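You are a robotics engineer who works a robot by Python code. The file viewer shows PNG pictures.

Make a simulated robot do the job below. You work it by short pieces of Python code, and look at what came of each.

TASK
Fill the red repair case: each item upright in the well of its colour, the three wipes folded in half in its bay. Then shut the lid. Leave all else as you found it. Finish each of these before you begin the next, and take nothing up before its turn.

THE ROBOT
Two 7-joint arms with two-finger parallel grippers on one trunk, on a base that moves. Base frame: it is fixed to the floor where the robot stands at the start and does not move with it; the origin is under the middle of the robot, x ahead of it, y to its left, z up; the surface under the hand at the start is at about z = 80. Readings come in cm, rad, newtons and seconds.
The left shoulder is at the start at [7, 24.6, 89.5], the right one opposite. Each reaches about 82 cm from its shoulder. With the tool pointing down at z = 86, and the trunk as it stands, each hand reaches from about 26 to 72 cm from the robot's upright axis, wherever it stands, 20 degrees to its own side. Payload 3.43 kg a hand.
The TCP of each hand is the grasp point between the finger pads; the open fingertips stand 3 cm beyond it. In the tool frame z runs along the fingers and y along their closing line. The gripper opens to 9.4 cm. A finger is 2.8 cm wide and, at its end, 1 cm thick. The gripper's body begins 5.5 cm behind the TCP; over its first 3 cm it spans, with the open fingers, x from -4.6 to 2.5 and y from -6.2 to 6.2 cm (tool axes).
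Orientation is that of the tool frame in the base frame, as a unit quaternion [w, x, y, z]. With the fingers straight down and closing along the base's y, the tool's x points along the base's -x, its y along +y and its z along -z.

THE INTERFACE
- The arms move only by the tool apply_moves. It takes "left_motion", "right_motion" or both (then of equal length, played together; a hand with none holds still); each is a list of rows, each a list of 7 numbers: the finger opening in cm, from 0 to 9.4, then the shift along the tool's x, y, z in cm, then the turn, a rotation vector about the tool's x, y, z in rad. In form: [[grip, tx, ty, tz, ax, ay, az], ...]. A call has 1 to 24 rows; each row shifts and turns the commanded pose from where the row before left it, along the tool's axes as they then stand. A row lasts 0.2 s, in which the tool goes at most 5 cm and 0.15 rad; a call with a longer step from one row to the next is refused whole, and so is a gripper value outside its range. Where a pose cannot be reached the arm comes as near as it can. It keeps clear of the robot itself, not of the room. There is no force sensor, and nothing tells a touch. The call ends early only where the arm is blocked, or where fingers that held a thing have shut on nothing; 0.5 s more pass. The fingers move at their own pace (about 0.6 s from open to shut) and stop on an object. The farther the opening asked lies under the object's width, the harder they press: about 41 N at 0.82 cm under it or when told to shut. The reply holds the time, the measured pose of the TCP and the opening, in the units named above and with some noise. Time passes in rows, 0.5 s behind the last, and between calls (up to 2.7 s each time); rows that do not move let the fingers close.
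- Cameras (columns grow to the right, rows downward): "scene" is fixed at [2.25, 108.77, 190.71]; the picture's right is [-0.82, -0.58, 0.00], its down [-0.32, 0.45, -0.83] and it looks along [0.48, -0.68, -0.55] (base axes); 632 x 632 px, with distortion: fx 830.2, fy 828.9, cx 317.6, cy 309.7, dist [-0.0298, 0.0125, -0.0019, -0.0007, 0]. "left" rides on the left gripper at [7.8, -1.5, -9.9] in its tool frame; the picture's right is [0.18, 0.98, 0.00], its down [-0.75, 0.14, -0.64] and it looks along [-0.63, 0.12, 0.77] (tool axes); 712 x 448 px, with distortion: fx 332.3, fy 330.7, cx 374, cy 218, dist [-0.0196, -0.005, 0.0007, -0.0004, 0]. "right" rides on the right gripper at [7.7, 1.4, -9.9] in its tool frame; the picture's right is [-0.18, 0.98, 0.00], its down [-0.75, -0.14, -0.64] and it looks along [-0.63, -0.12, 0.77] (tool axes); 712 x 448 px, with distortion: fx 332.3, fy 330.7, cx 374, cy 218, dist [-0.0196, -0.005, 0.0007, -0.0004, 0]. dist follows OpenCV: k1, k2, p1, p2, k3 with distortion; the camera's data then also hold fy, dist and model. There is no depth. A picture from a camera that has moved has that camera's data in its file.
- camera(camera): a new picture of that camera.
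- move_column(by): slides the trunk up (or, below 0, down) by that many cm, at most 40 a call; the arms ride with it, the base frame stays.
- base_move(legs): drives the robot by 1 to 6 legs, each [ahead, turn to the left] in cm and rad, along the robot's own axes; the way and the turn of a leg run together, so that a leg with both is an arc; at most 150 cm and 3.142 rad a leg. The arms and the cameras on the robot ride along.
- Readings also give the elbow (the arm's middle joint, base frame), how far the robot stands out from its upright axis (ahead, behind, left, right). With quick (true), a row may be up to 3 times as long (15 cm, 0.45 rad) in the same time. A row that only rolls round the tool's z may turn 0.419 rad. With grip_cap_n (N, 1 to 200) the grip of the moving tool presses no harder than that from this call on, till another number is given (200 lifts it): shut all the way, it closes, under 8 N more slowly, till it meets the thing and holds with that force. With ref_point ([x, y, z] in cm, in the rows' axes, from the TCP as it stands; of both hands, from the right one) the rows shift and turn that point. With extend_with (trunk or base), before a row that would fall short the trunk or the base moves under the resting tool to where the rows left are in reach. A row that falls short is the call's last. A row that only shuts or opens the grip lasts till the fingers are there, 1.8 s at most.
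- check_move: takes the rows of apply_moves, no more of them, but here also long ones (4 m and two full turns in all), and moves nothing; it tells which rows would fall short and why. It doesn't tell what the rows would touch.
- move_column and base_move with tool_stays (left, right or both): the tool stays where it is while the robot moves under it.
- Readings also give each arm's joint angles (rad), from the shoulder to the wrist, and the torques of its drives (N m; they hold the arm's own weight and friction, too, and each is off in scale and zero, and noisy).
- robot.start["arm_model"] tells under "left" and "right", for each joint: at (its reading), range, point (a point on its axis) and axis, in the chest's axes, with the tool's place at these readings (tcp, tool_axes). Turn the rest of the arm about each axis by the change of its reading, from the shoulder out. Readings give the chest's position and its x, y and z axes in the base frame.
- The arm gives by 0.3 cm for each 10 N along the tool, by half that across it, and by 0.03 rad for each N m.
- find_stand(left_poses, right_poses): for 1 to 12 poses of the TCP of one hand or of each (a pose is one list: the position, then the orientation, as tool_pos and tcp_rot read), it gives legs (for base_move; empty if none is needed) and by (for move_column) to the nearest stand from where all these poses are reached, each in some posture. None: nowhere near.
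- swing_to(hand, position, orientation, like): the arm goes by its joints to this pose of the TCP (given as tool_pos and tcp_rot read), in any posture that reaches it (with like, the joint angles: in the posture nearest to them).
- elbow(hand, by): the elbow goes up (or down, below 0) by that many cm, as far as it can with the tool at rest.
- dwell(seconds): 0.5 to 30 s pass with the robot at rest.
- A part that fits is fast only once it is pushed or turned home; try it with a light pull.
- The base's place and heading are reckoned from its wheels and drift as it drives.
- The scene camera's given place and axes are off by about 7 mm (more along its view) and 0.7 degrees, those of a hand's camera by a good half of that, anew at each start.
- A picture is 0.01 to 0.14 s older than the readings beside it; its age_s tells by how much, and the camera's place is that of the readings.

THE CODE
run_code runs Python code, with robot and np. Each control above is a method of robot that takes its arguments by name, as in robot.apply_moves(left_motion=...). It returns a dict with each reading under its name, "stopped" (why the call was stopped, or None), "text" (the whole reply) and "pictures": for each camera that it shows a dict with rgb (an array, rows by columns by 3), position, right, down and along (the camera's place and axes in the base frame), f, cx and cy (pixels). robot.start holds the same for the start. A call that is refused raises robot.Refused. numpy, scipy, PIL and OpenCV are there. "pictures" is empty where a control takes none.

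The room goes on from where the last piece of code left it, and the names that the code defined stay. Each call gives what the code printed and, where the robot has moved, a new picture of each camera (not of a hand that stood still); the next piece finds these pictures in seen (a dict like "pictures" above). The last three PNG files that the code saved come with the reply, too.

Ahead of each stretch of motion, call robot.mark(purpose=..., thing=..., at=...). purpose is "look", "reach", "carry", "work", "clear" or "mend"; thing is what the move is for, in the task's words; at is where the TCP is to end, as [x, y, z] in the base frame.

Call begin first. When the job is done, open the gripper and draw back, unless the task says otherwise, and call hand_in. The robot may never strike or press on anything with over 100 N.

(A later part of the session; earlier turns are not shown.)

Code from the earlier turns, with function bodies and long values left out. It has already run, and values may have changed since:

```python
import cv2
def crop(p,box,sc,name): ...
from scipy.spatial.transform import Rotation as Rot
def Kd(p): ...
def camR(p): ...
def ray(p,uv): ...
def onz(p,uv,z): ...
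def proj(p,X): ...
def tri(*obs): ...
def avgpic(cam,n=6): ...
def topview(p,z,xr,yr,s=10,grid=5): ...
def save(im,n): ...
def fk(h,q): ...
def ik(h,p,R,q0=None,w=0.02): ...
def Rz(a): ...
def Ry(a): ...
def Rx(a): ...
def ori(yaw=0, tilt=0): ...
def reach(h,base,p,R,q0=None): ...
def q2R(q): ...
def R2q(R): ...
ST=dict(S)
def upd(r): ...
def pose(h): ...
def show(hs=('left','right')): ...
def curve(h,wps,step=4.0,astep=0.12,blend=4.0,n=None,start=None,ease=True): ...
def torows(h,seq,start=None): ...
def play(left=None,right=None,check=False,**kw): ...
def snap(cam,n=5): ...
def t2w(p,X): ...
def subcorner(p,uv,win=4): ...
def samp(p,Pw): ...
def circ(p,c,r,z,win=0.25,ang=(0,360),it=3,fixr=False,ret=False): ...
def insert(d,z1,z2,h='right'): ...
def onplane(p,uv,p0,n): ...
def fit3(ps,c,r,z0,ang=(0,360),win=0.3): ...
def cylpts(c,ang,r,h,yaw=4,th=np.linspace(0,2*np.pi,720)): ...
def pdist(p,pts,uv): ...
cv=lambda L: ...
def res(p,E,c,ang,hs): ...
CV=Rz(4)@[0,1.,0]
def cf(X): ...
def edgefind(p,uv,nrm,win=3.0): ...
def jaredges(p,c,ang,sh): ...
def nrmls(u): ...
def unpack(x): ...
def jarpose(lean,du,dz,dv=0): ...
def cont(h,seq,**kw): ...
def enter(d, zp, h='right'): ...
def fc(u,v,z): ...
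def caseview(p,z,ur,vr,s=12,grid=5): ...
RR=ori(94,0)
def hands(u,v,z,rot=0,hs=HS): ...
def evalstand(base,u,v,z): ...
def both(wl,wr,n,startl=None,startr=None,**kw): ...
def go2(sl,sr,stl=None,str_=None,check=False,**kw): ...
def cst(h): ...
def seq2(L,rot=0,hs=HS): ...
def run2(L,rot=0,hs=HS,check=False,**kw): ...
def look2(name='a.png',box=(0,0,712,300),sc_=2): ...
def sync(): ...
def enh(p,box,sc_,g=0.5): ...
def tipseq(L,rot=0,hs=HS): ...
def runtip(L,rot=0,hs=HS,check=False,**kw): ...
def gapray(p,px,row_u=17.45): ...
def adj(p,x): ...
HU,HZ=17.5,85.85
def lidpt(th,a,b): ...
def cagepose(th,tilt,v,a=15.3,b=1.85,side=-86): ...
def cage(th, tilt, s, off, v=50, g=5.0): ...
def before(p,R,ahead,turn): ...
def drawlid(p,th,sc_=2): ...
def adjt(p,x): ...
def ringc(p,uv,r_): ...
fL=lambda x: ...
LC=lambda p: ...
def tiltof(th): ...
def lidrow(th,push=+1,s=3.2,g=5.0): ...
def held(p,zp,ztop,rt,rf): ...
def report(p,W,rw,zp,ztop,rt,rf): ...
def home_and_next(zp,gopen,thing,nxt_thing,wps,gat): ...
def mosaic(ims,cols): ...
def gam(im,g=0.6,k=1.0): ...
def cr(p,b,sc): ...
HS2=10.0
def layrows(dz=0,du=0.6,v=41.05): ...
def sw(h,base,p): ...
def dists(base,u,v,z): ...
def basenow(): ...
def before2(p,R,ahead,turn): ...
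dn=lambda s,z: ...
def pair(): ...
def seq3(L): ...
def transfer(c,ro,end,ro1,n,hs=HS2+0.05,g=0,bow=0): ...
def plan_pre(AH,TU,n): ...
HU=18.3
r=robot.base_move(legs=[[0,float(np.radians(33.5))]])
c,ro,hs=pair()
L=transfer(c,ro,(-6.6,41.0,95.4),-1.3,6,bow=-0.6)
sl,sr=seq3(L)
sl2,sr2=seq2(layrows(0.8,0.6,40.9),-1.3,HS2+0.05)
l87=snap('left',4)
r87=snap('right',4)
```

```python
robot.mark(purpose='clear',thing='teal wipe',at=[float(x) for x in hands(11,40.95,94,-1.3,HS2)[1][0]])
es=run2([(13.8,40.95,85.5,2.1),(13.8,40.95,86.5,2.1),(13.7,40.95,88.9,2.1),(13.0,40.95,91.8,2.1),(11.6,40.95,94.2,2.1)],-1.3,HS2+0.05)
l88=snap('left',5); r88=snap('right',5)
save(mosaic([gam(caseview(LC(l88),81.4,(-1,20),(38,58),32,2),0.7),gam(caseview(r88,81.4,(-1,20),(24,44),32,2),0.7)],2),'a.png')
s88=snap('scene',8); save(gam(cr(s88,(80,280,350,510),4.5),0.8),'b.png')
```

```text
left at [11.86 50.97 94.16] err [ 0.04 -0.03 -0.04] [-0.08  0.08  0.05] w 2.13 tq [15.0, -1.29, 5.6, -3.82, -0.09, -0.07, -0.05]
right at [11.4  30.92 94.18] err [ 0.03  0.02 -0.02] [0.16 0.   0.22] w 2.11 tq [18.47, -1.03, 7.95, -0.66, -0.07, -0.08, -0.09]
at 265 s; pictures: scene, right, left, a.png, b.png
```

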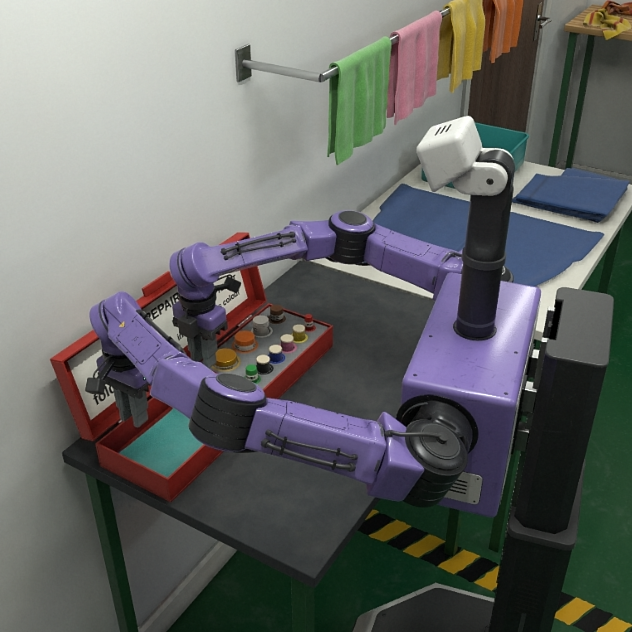

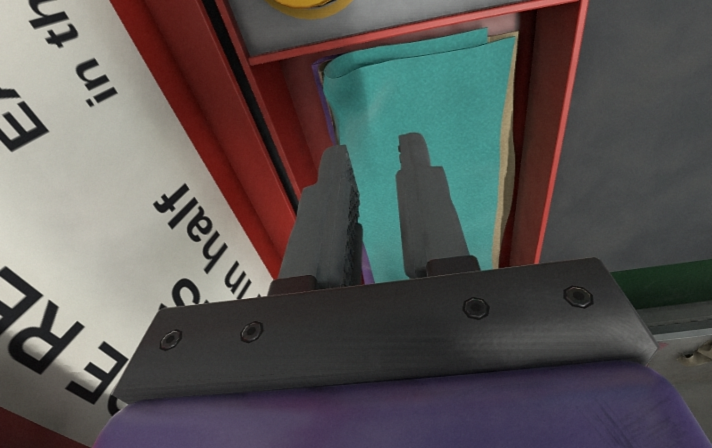

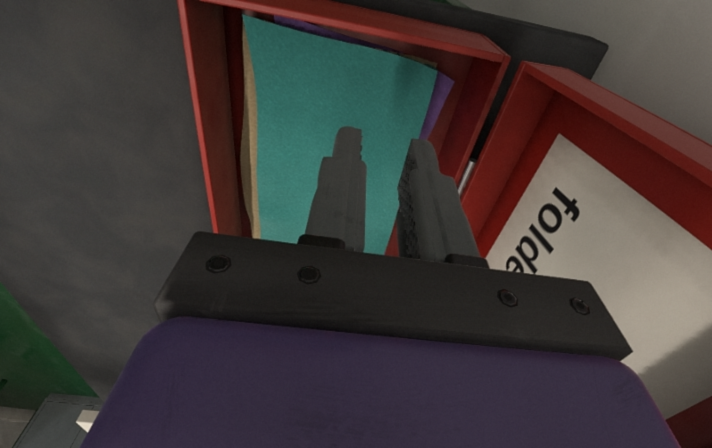

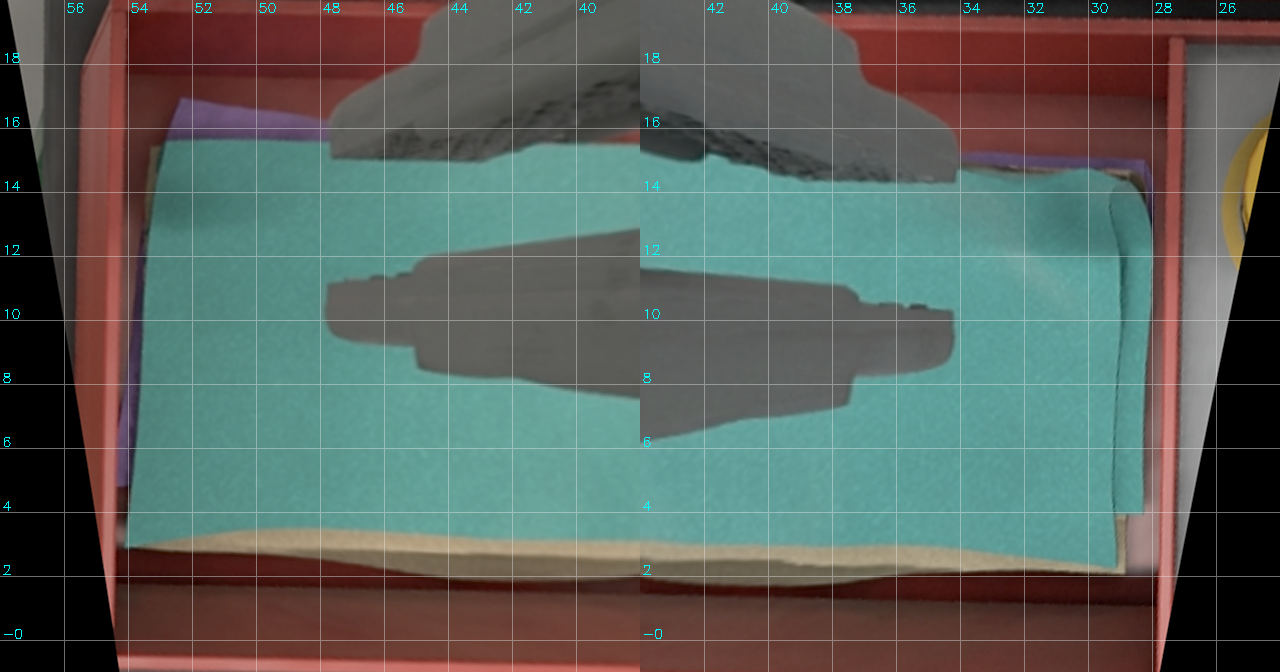

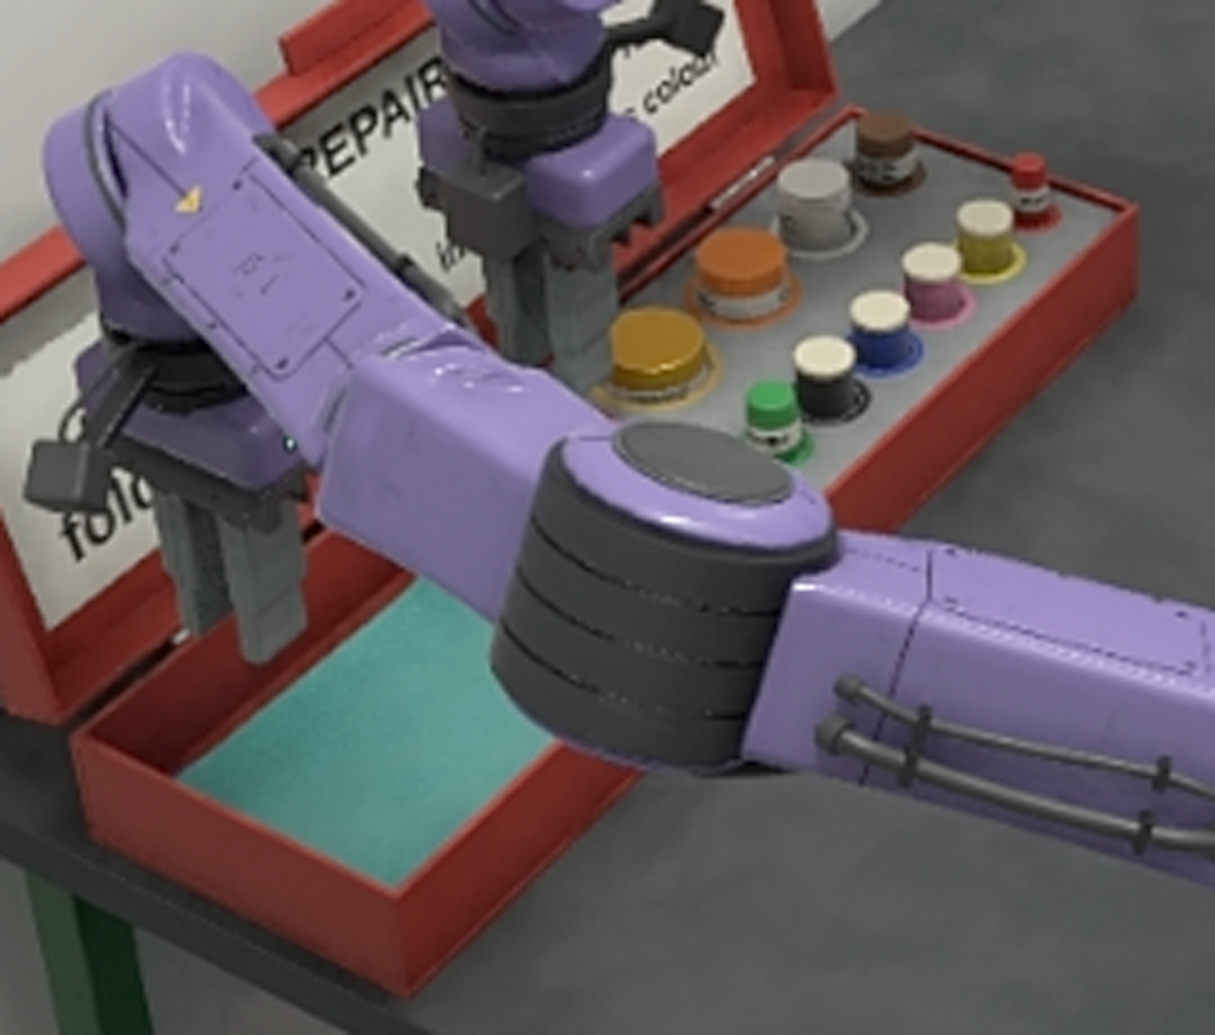

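```python
HU=18.4; LA=17.55; LB=3.6; VL=50.0
def toolat(q,tilt,g,v=VL):
    t=np.radians(tilt); R=Rot.from_rotvec(-(Rz(-1.3)@np.array(CV))*t).as_matrix()@ori(-87.3,0)
    return fc(q[0],v,q[1])-3*R[:,2],R,g
def dn_(tilt):
    t=np.radians(tilt); return np.array([np.sin(t),-np.cos(t)]),np.array([np.cos(t),np.sin(t)])
d,n=dn_(30); mid=np.array(lidpt(104,LA,LB/2)); print('mid',mid,'rim',lidpt(104,LA,0),'top',lidpt(104,LA,LB))
hov=toolat(mid-2.3*d-0.15*n,30,4.3)
sl=curve('left',[toolat((14,100.5),15,3.2,50.5),toolat((19.5,105.3),28,4.3),hov],step=3.5,astep=0.11,blend=3,start=cst('left'))
park=fc(-10,15,97.5)
sr=curve('right',[(fc(3,25,97),RR,3.0),(park,RR,4.0)],n=len(sl),blend=5,start=cst('right'))
print(len(sl)); print(np.array([np.r_[cf(a[0]+3*a[1][:,2]),cf(b[0])] for a,b in zip(sl,sr)]))
go2(sl,sr,cst('left'),cst('right'),check=True)
```

```text
mid [ 24.39 102.44] rim (np.float64(22.64572926777417), np.float64(102.87868999614373)) top (np.float64(26.138793882367757), np.float64(102.00777117198493))
7
[[ 12.3   50.89  93.18   9.26  29.42  94.91]
 [ 13.07  50.71  96.5    5.74  26.93  96.06]
 [ 14.15  50.52  99.77   2.2   24.34  96.84]
 [ 16.14  50.31 102.33  -1.34  21.66  97.17]
 [ 18.62  50.1  104.28  -4.88  18.94  97.3 ]
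 [ 21.63  50.   104.75  -8.41  16.22  97.44]
 [ 23.11  50.   104.36 -10.    15.    97.5 ]]
every row is in reach
at 265 s; pictures: scene
```

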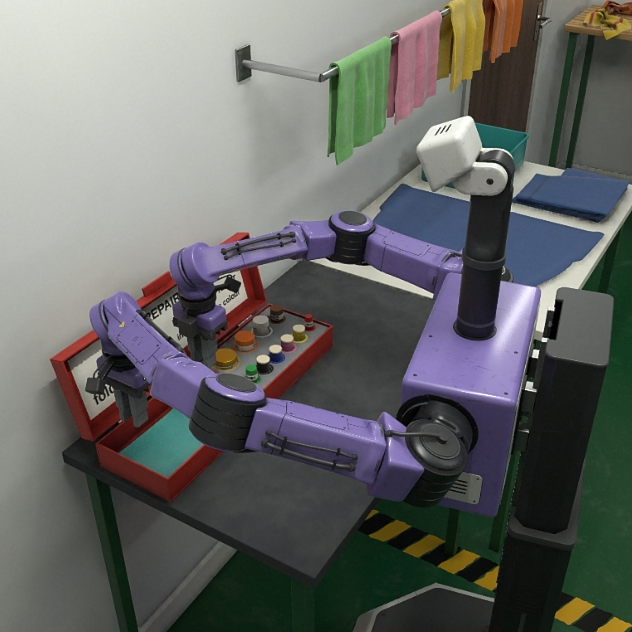

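```python
robot.mark(purpose='reach',thing='lid',at=[float(x) for x in toolat(mid+2.6*d-0.15*n,30,4.3)[0]])
go2(sl,sr,cst('left'),cst('right'))
l89=snap('left',5); r89=snap('right',5)
def lidover(p,th,sc=2,box=None,vs=(30,55.7)):
    im=cv2.resize(p['rgb'],None,fx=sc,fy=sc,interpolation=cv2.INTER_CUBIC); im=np.ascontiguousarray(gam(im,0.8))
    def W(a,b,v):
        u,z=lidpt(th,a,b); return fc(u+(v-50)*0.018,v,z)
    segs=[[W(a,b,v) for v in np.linspace(vs[0],vs[1],14)] for a,b in((LA,0),(LA,LB))]+[[W(LA,b,vs[1]) for b in np.linspace(0,LB,4)]]+[[W(a,b,vs[1]) for a in np.linspace(0.4,LA,12)] for b in(0,LB)]
    for s_ in segs:
        for q in proj(p,np.array(s_)).reshape(-1,2): cv2.circle(im,(int((q[0]+.5)*sc),int((q[1]+.5)*sc)),2,(0,255,0),-1)
    return im if box is None else im[box[1]*sc:box[3]*sc,box[0]*sc:box[2]*sc]
save(lidover(LC(l89),104),'a.png')
```

```text
left at [ 21.64  50.03 106.9 ] err [ 0.03  0.   -0.06] [0.01 0.06 0.07] w 4.34 tq [16.02, 0.11, 5.02, -3.38, -0.52, 0.3, -0.03]
right at [-9.98 14.95 97.45] err [ 0.02 -0.05 -0.05] [ 0.17 -0.16 -0.03] w 4.02 tq [10.69, -1.78, 6.19, -2.47, -0.14, -0.1, 0.01]
at 267 s; pictures: scene, right, left, a.png
```

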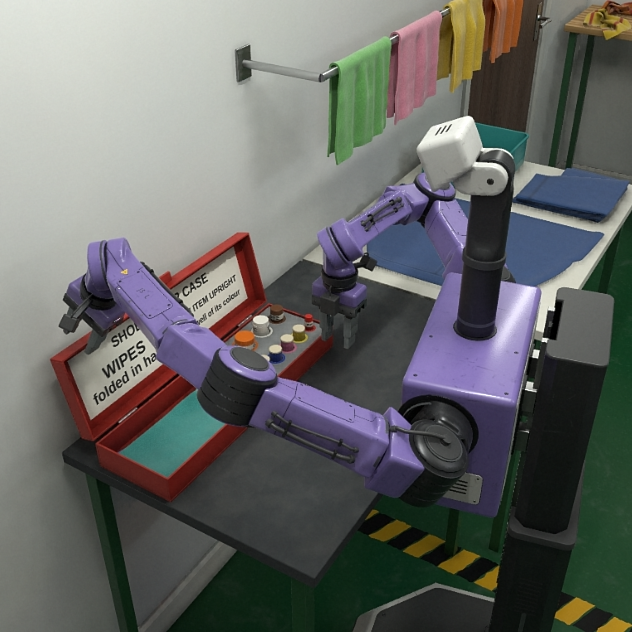

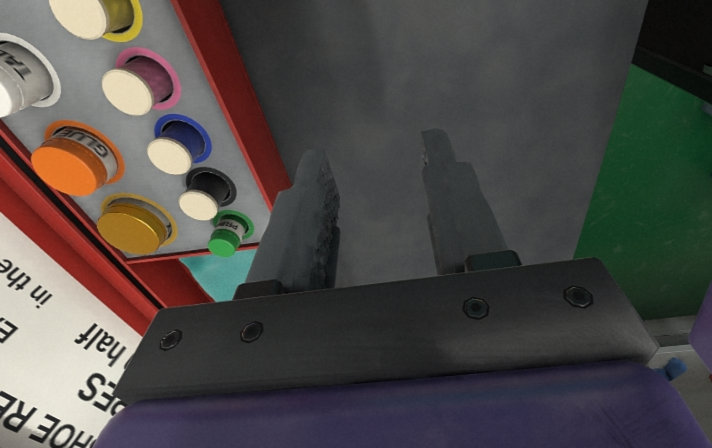

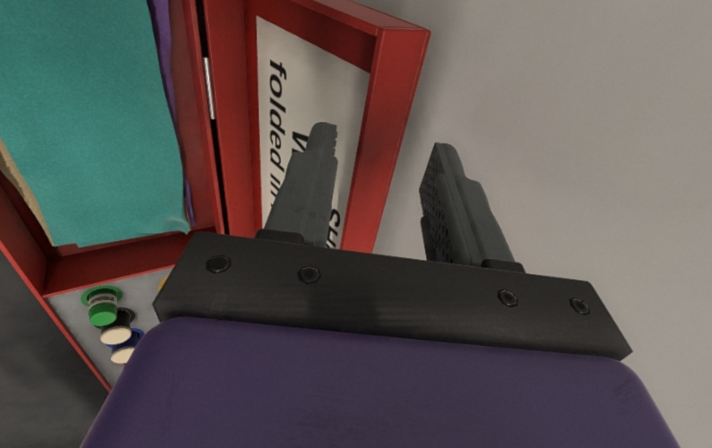

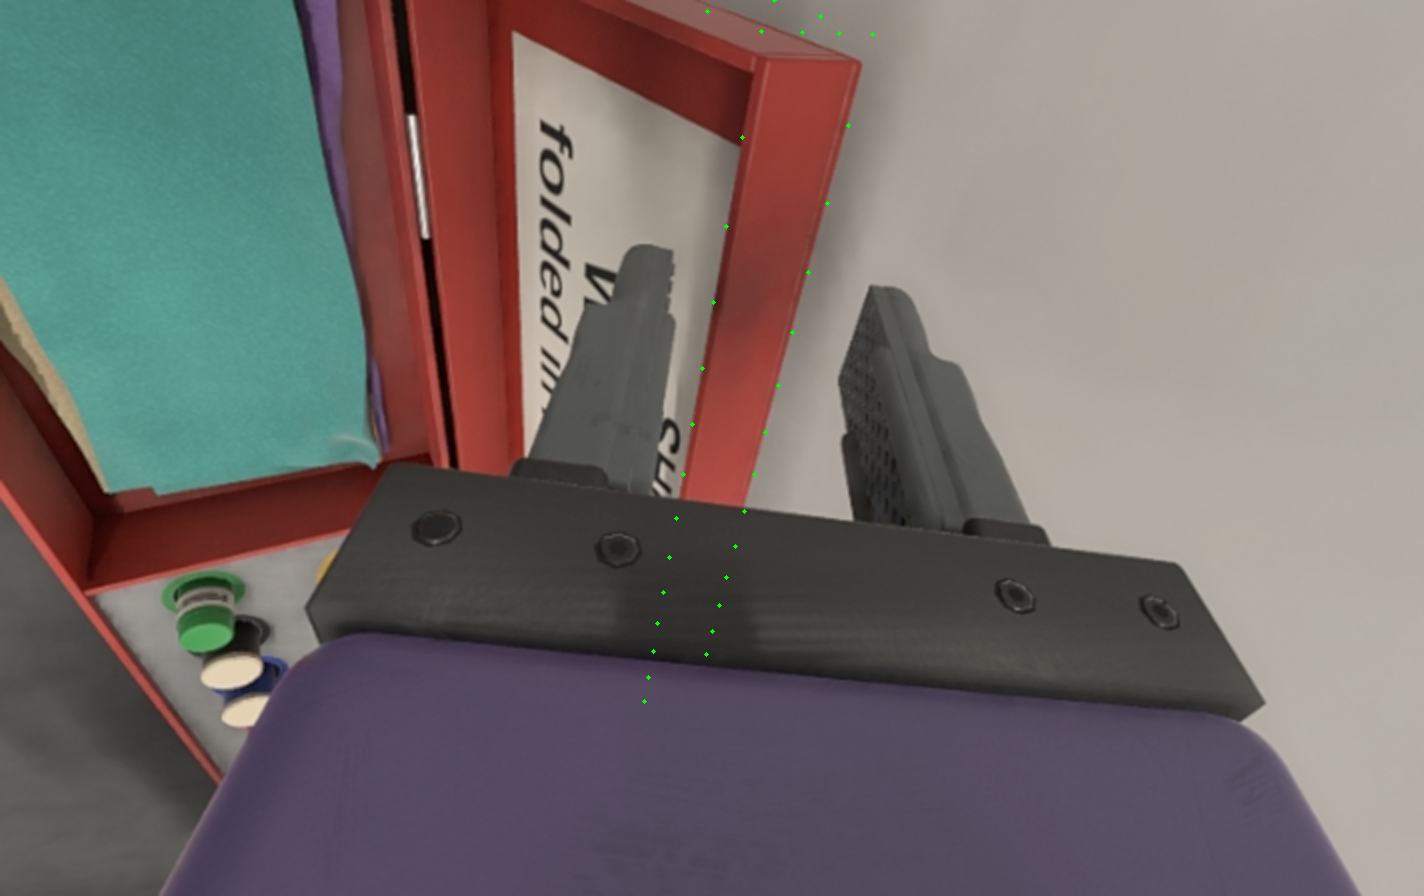

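```python
LB=3.5
def tl2(th): return float(np.interp(th,[0,12,25,40,60,80,104],[58,57,53,46,38,33,30]))
def g2(th): return 4.3 if th>40 else (4.7 if th>32 else (5.1 if th>22 else 5.5))
def row2(th):
    ti=tl2(th); d,n=dn_(ti); g=g2(th)
    P=np.array(lidpt(th,LA,0)); Q=np.array(lidpt(th,LA,LB)); M=(P+Q)/2
    s=float(np.interp(th,[0,10,25,45,104],[2.0,2.1,2.3,2.4,2.6]))
    hi=(Q-M)@n-g/2; lo=(P-M)@n+g/2; w=float(np.interp(th,[62,80],[0,1]))
    q=M+s*d+(w*hi+(1-w)*lo)*n
    return q,ti,g
def inlid(th,X):
    t=np.radians(th); r=np.array(X)-[HU,HZ]; return np.array([r@[-np.cos(t),np.sin(t)],r@[np.sin(t),np.cos(t)]])
ths=[103,99,94,89,84,79,74,68,62,55,48,42,36,30,24,18,13,9.5,7.5]
for th in ths:
    q,ti,g=row2(th); d,n=dn_(ti)
    print(th,round(ti),g,'upper tip (a,b)',inlid(th,q+g/2*n).round(2),'lower tip',inlid(th,q-g/2*n).round(2),'lower outer uz',(q-(g/2+1)*n).round(2),'far outer u %.1f'%(q+(g/2+1)*n)[0])
d,n=dn_(30)
ins=[toolat(mid+s*d-0.15*n,30,4.3) for s in(-0.6,1.3,2.6)]
arc=[toolat(*row2(th)) for th in ths]
print(robot.check_move(left_motion=torows('left',ins+arc,start=cst('left')))['text'])
```

```text
103 30 4.3 upper tip (a,b) [16.53  4.46] lower tip [13.59  1.32] lower outer uz [21.88 98.29] far outer u 27.3
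99 31 4.3 upper tip (a,b) [16.42  4.44] lower tip [13.68  1.12] lower outer uz [20.79 98.67] far outer u 26.2
94 31 4.3 upper tip (a,b) [16.28  4.4 ] lower tip [13.8   0.89] lower outer uz [19.39 99.03] far outer u 24.8
89 32 4.3 upper tip (a,b) [16.13  4.35] lower tip [13.93  0.66] lower outer uz [17.96 99.26] far outer u 23.3
84 32 4.3 upper tip (a,b) [15.98  4.28] lower tip [14.06  0.43] lower outer uz [16.52 99.34] far outer u 21.8
79 33 4.3 upper tip (a,b) [15.86  4.26] lower tip [14.23  0.28] lower outer uz [15.12 99.32] far outer u 20.4
74 34 4.3 upper tip (a,b) [15.81  4.43] lower tip [14.45  0.35] lower outer uz [13.93 99.27] far outer u 19.1
68 36 4.3 upper tip (a,b) [15.7   4.58] lower tip [14.66  0.41] lower outer uz [12.48 99.01] far outer u 17.6
62 38 4.3 upper tip (a,b) [15.55  4.69] lower tip [14.84  0.45] lower outer uz [11.04 98.56] far outer u 16.0
55 40 4.3 upper tip (a,b) [15.35  4.51] lower tip [14.97  0.23] lower outer uz [ 9.23 97.6 ] far outer u 14.1
48 43 4.3 upper tip (a,b) [15.18  4.33] lower tip [15.12  0.03] lower outer uz [ 7.58 96.43] far outer u 12.2
42 45 4.3 upper tip (a,b) [15.04  4.18] lower tip [15.25 -0.11] lower outer uz [ 6.28 95.26] far outer u 10.7
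36 48 4.7 upper tip (a,b) [14.89  4.44] lower tip [15.39 -0.23] lower outer uz [ 5.14 93.97] far outer u 9.6
30 51 5.1 upper tip (a,b) [14.71  4.7 ] lower tip [15.54 -0.33] lower outer uz [ 4.15 92.56] far outer u 8.6
24 53 5.1 upper tip (a,b) [14.57  4.56] lower tip [15.69 -0.42] lower outer uz [ 3.3  91.05] far outer u 7.5
18 55 5.5 upper tip (a,b) [14.33  4.77] lower tip [15.92 -0.49] lower outer uz [ 2.53 89.48] far outer u 6.8
13 57 5.5 upper tip (a,b) [14.2   4.63] lower tip [16.11 -0.53] lower outer uz [ 2.03 88.12] far outer u 6.2
9.5 57 5.5 upper tip (a,b) [14.09  4.5 ] lower tip [16.26 -0.55] lower outer uz [ 1.73 87.15] far outer u 5.8
7.5 57 5.5 upper tip (a,b) [14.01  4.41] lower tip [16.34 -0.57] lower outer uz [ 1.58 86.58] far outer u 5.6
every row is in reach
at 267 s; pictures: scene
```

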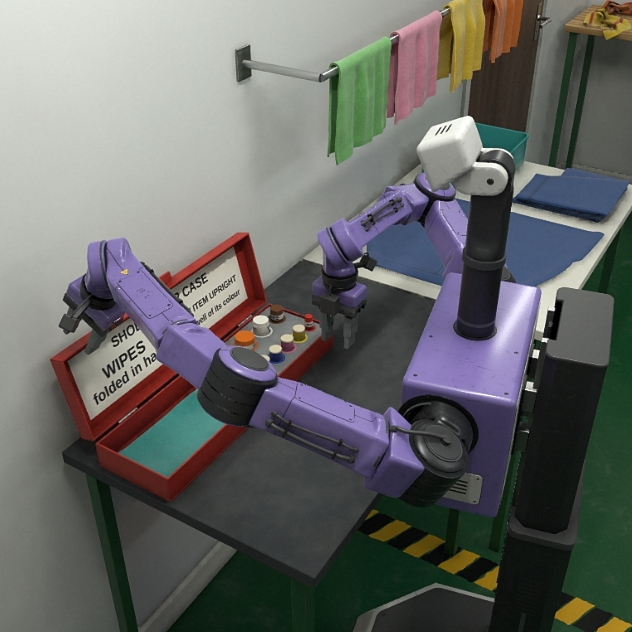

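```python
e=cont('left',ins)
if np.linalg.norm(e)<0.25:
    robot.mark(purpose='work',thing='lid',at=[float(x) for x in arc[-1][0]])
    e=cont('left',arc[:-1])
l90=snap('left',5); r90=snap('right',5); s90=snap('scene',6)
save(lidover(LC(l90),9.5),'a.png'); save(gam(cr(s90,(80,280,350,510),4.5),0.8),'b.png')
```

```text
err [-0.03 -0.07 -0.06] [16.6, 0.42, 4.59, -3.17, -0.5, 0.37, -0.04] w 4.34 None
err [ 0.06  0.01 -0.07] [8.95, -4.19, 6.35, 0.02, -1.23, -0.15, -0.05] w 5.47 None
at 272 s; pictures: scene, left, a.png, b.png
```

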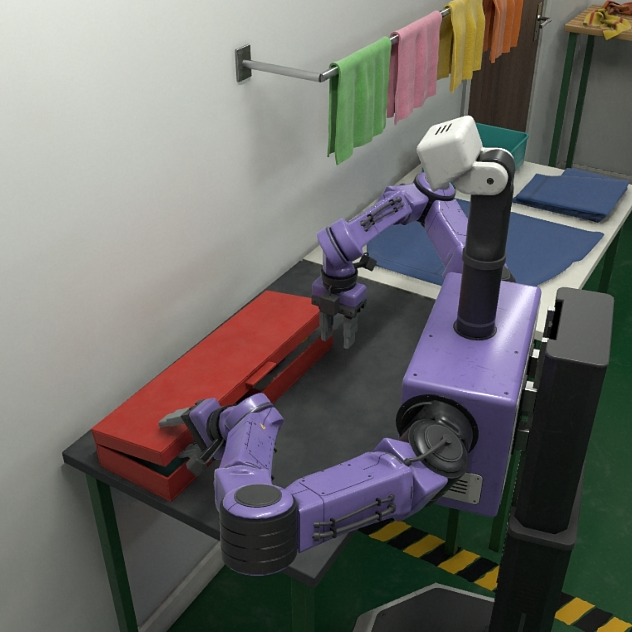

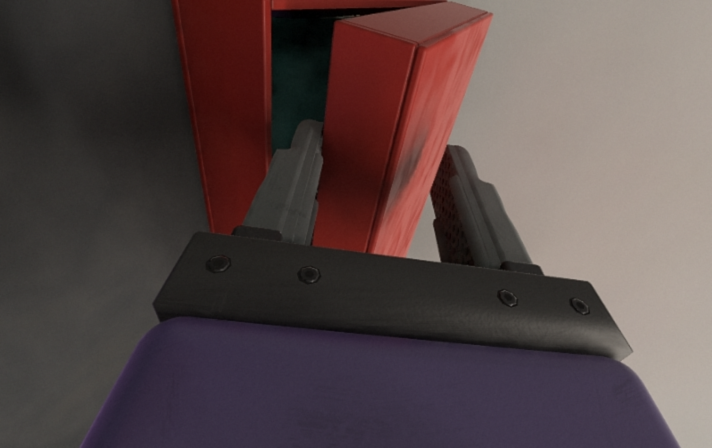

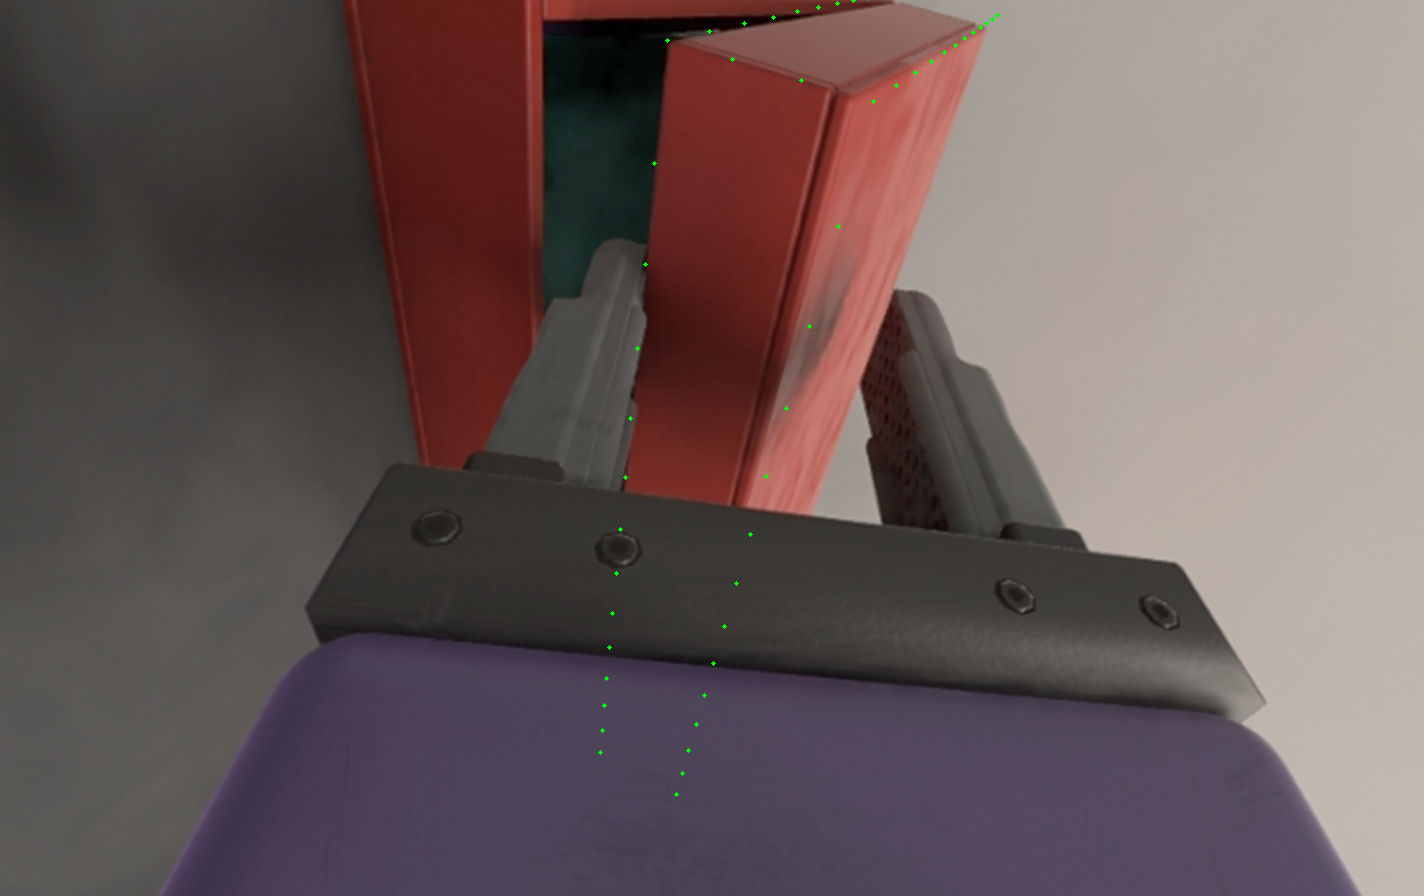

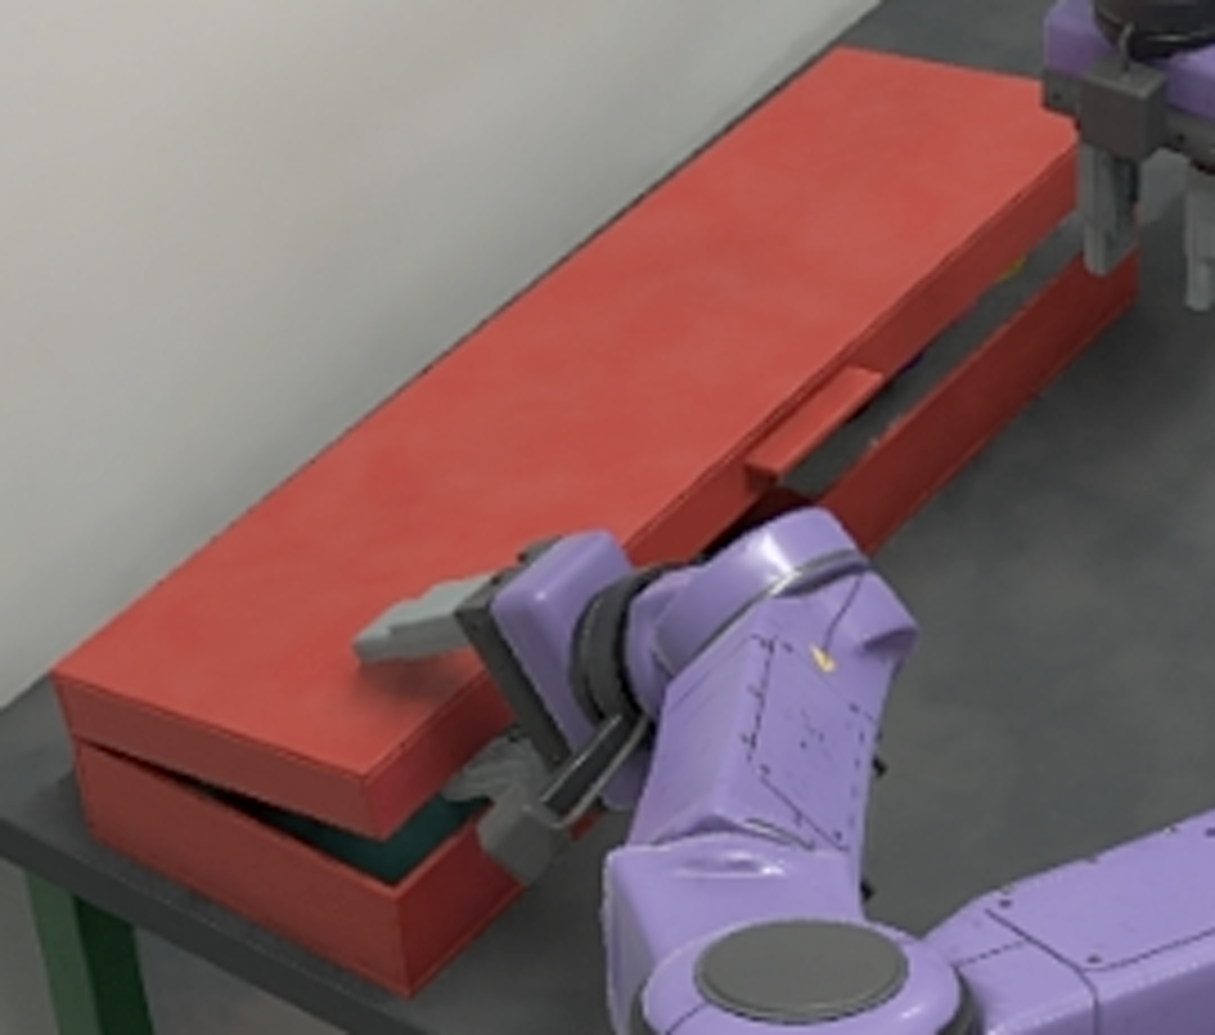

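```python
d,n=dn_(57)
def atCi(Ci,g=5.5,ti=57):
    d,n=dn_(ti); return toolat(np.array(Ci)+g/2*n,ti,g)
fin=[atCi(c) for c in[(2.0,87.6),(1.6,87.2),(1.3,86.9),(1.05,86.62),(0.8,86.38),(0.5,86.15),(0.1,86.05),(-0.4,86.05)]]
print(robot.check_move(left_motion=torows('left',fin,start=cst('left')))['text'])
e=cont('left',fin)
l91=snap('left',5); r91=snap('right',5); s91=snap('scene',6)
save(lidover(LC(l91),0),'a.png'); save(gam(cr(s91,(80,280,350,510),4.5),0.8),'b.png')
```

```text
every row is in reach
err [ 0.06 -0.08 -0.03] [7.94, -2.73, 5.56, 2.05, -1.13, -0.21, -0.07] w 5.47 None
at 274 s; pictures: scene, left, a.png, b.png
```

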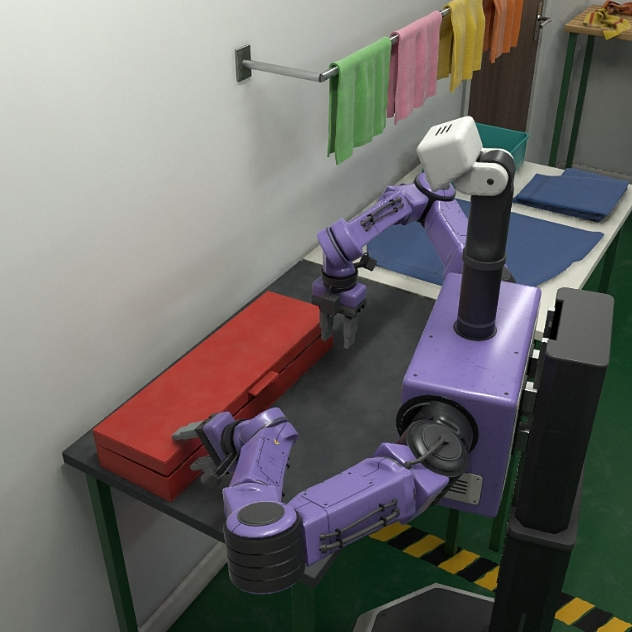

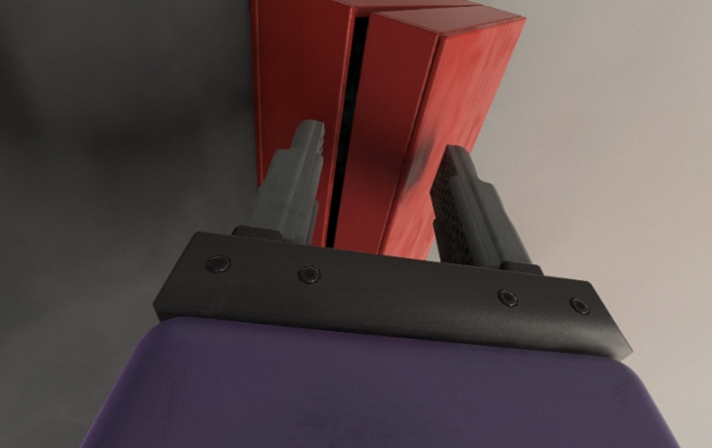

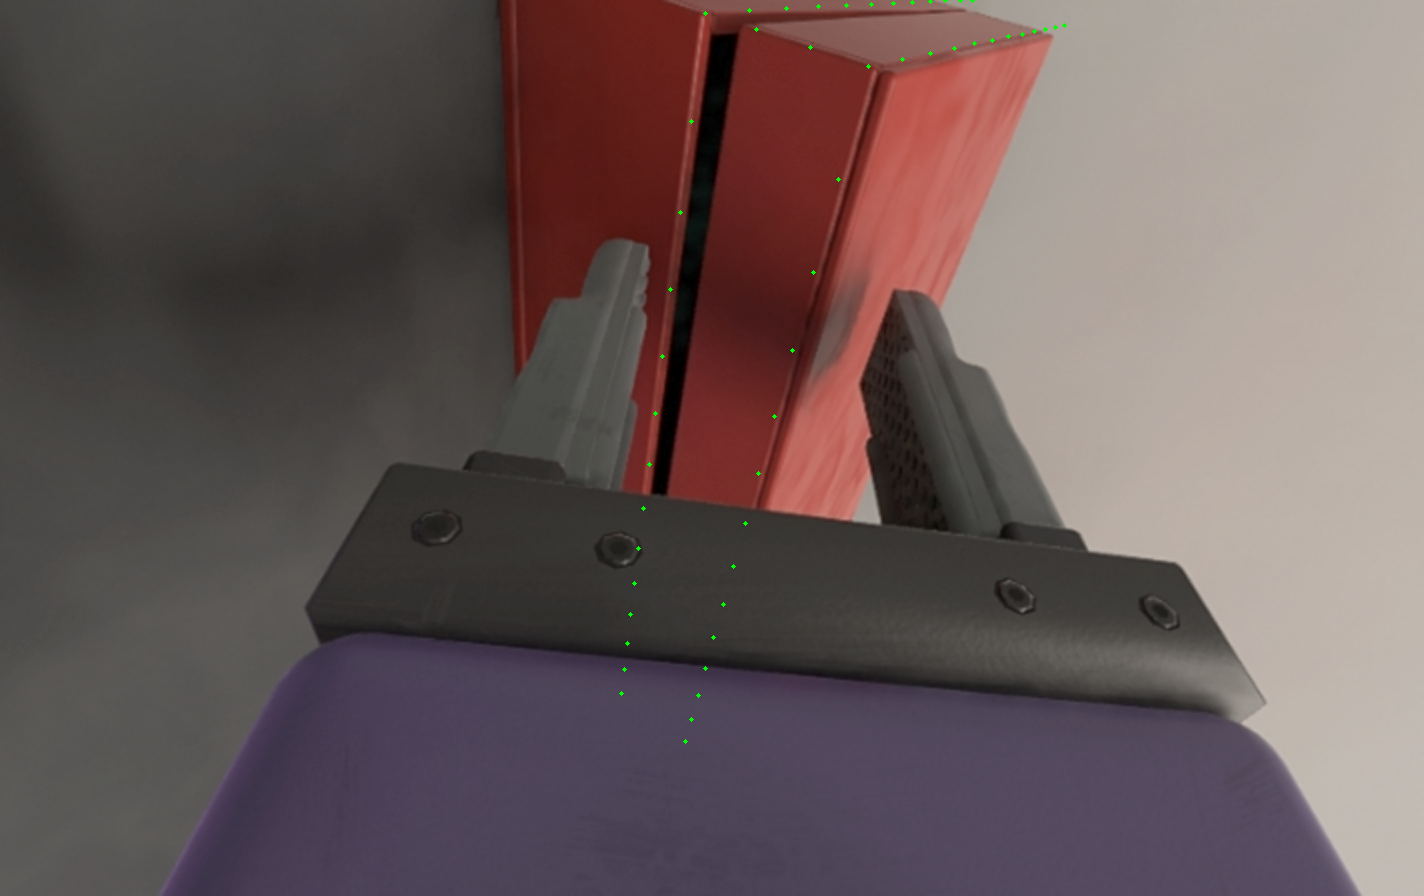

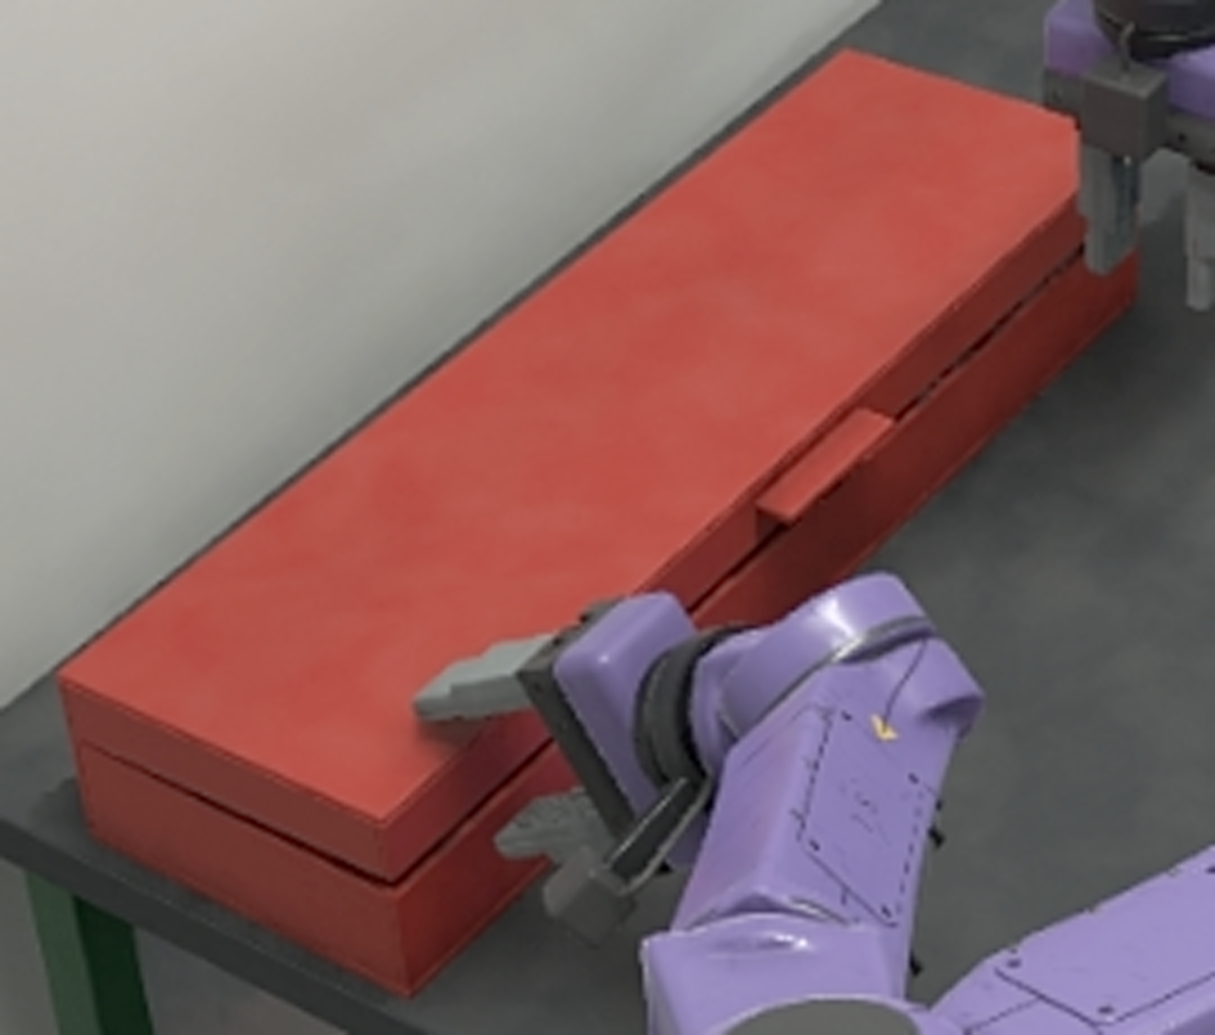

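```python
robot.mark(purpose='work',thing='lid',at=[float(x) for x in atCi((-0.4,84.7))[0]])
pr=[atCi(c) for c in[(-0.4,85.6),(-0.4,85.2),(-0.4,84.9),(-0.4,84.7)]]
e=cont('left',pr)
p,R=pose('left'); print('e',e,'rot',np.degrees(Rot.from_matrix(R@pr[-1][1].T).as_rotvec()),'upper tip',cf(p+3*R[:,2]+ST['left_gripper_width']/2*R[:,1]))
l92=snap('left',5); s92=snap('scene',6)
save(lidover(LC(l92),0),'a.png'); save(gam(cr(s92,(80,280,350,510),4.5),0.8),'b.png')
```

```text
err [-0.01 -0.02  0.25] [5.6, -3.02, 3.75, 2.11, 0.08, 0.07, -0.05] w 5.54 None
e [-0.01 -0.02  0.25] rot [ 0.07 -0.48 -0.09] upper tip [ 2.58 49.94 89.61]
at 275 s; pictures: scene, left, a.png, b.png
```

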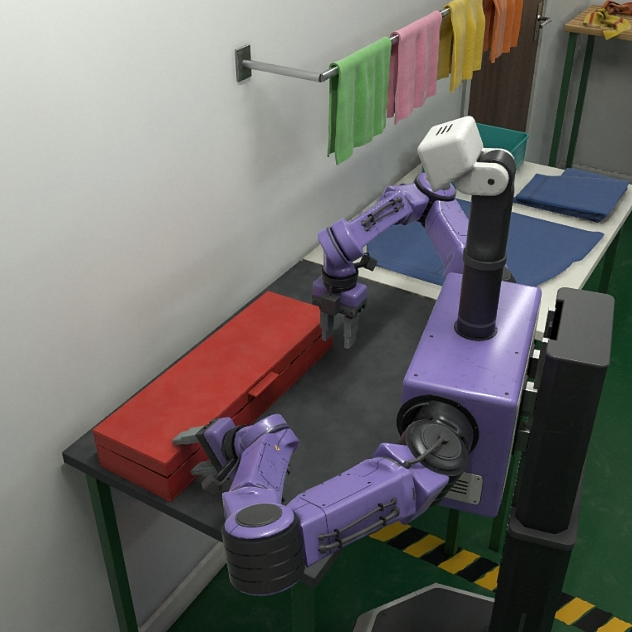

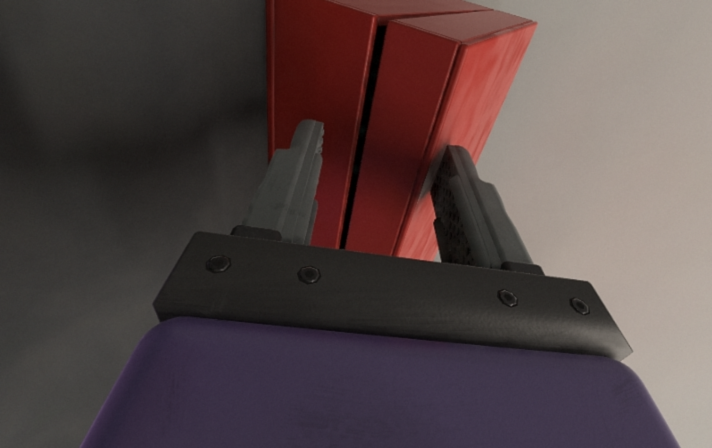

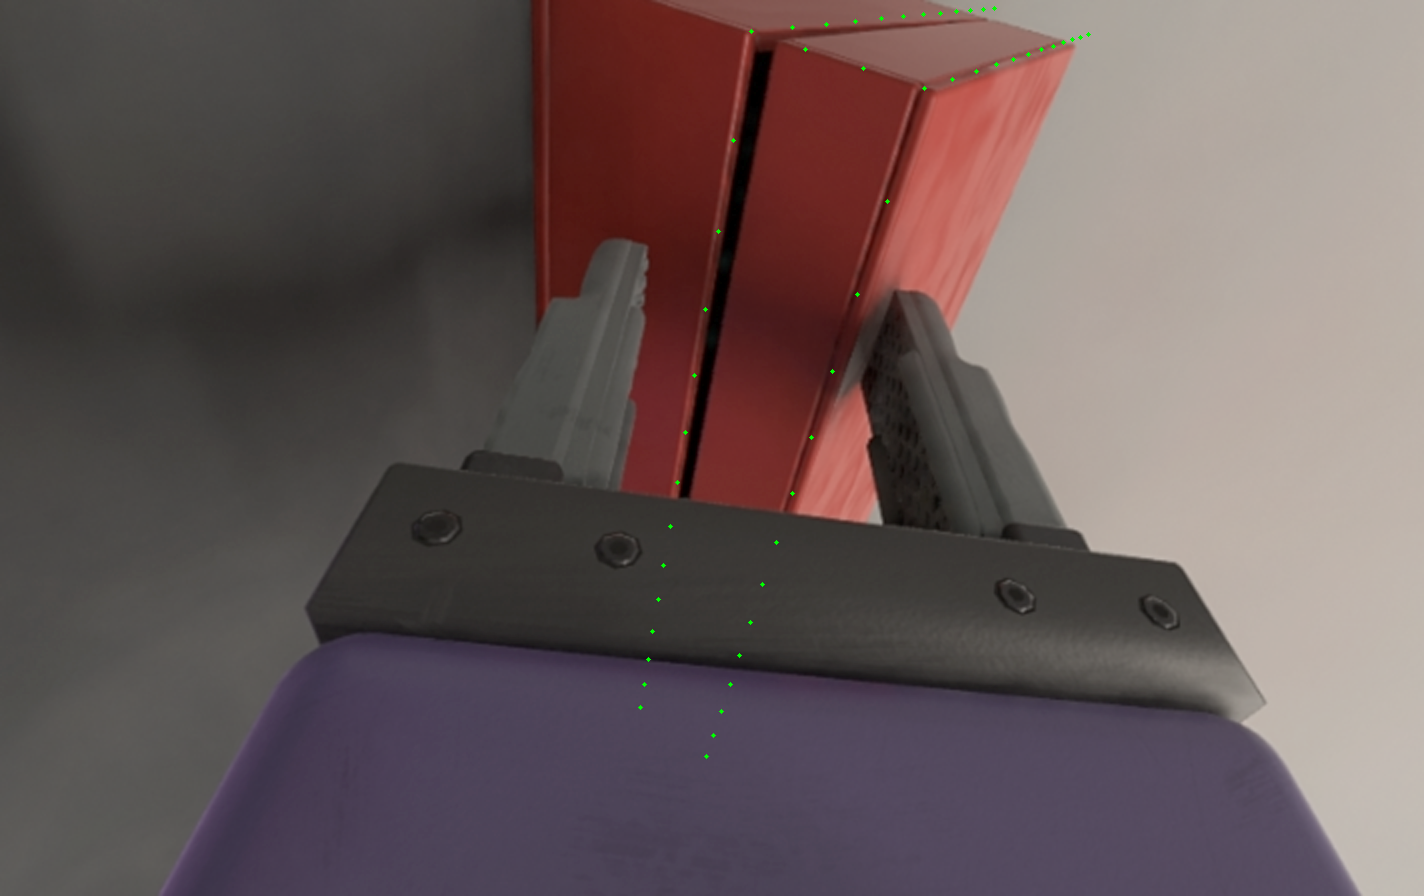

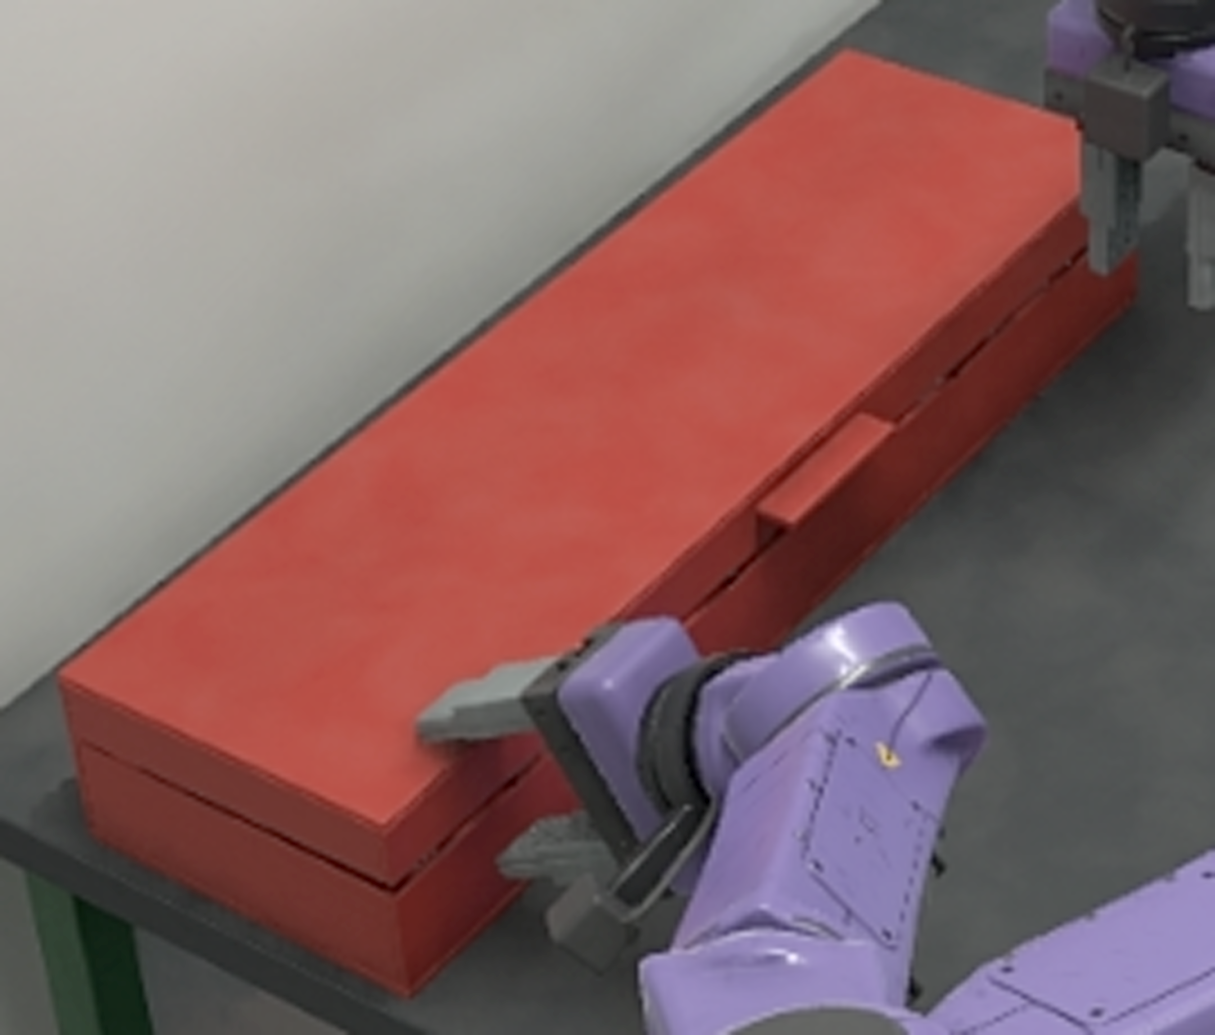

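```python
pr=[atCi(c) for c in[(-0.4,84.45),(-0.4,84.2)]]
e=cont('left',pr)
p,R=pose('left'); print('e',e,'rot',np.degrees(Rot.from_matrix(R@pr[-1][1].T).as_rotvec()),'upper tip',cf(p+3*R[:,2]+ST['left_gripper_width']/2*R[:,1]))
l93=snap('left',5); s93=snap('scene',6)
save(lidover(LC(l93),0),'a.png'); save(gam(cr(s93,(80,280,350,510),4.5),0.8),'b.png')
```

```text
err [-0.11 -0.02  0.28] [5.51, -3.1, 3.64, 1.57, 0.15, 0.1, -0.08] w 5.54 None
e [-0.11 -0.02  0.28] rot [ 0.18 -0.59 -0.12] upper tip [ 2.48 49.95 89.15]
at 276 s; pictures: scene, left, a.png, b.png
```

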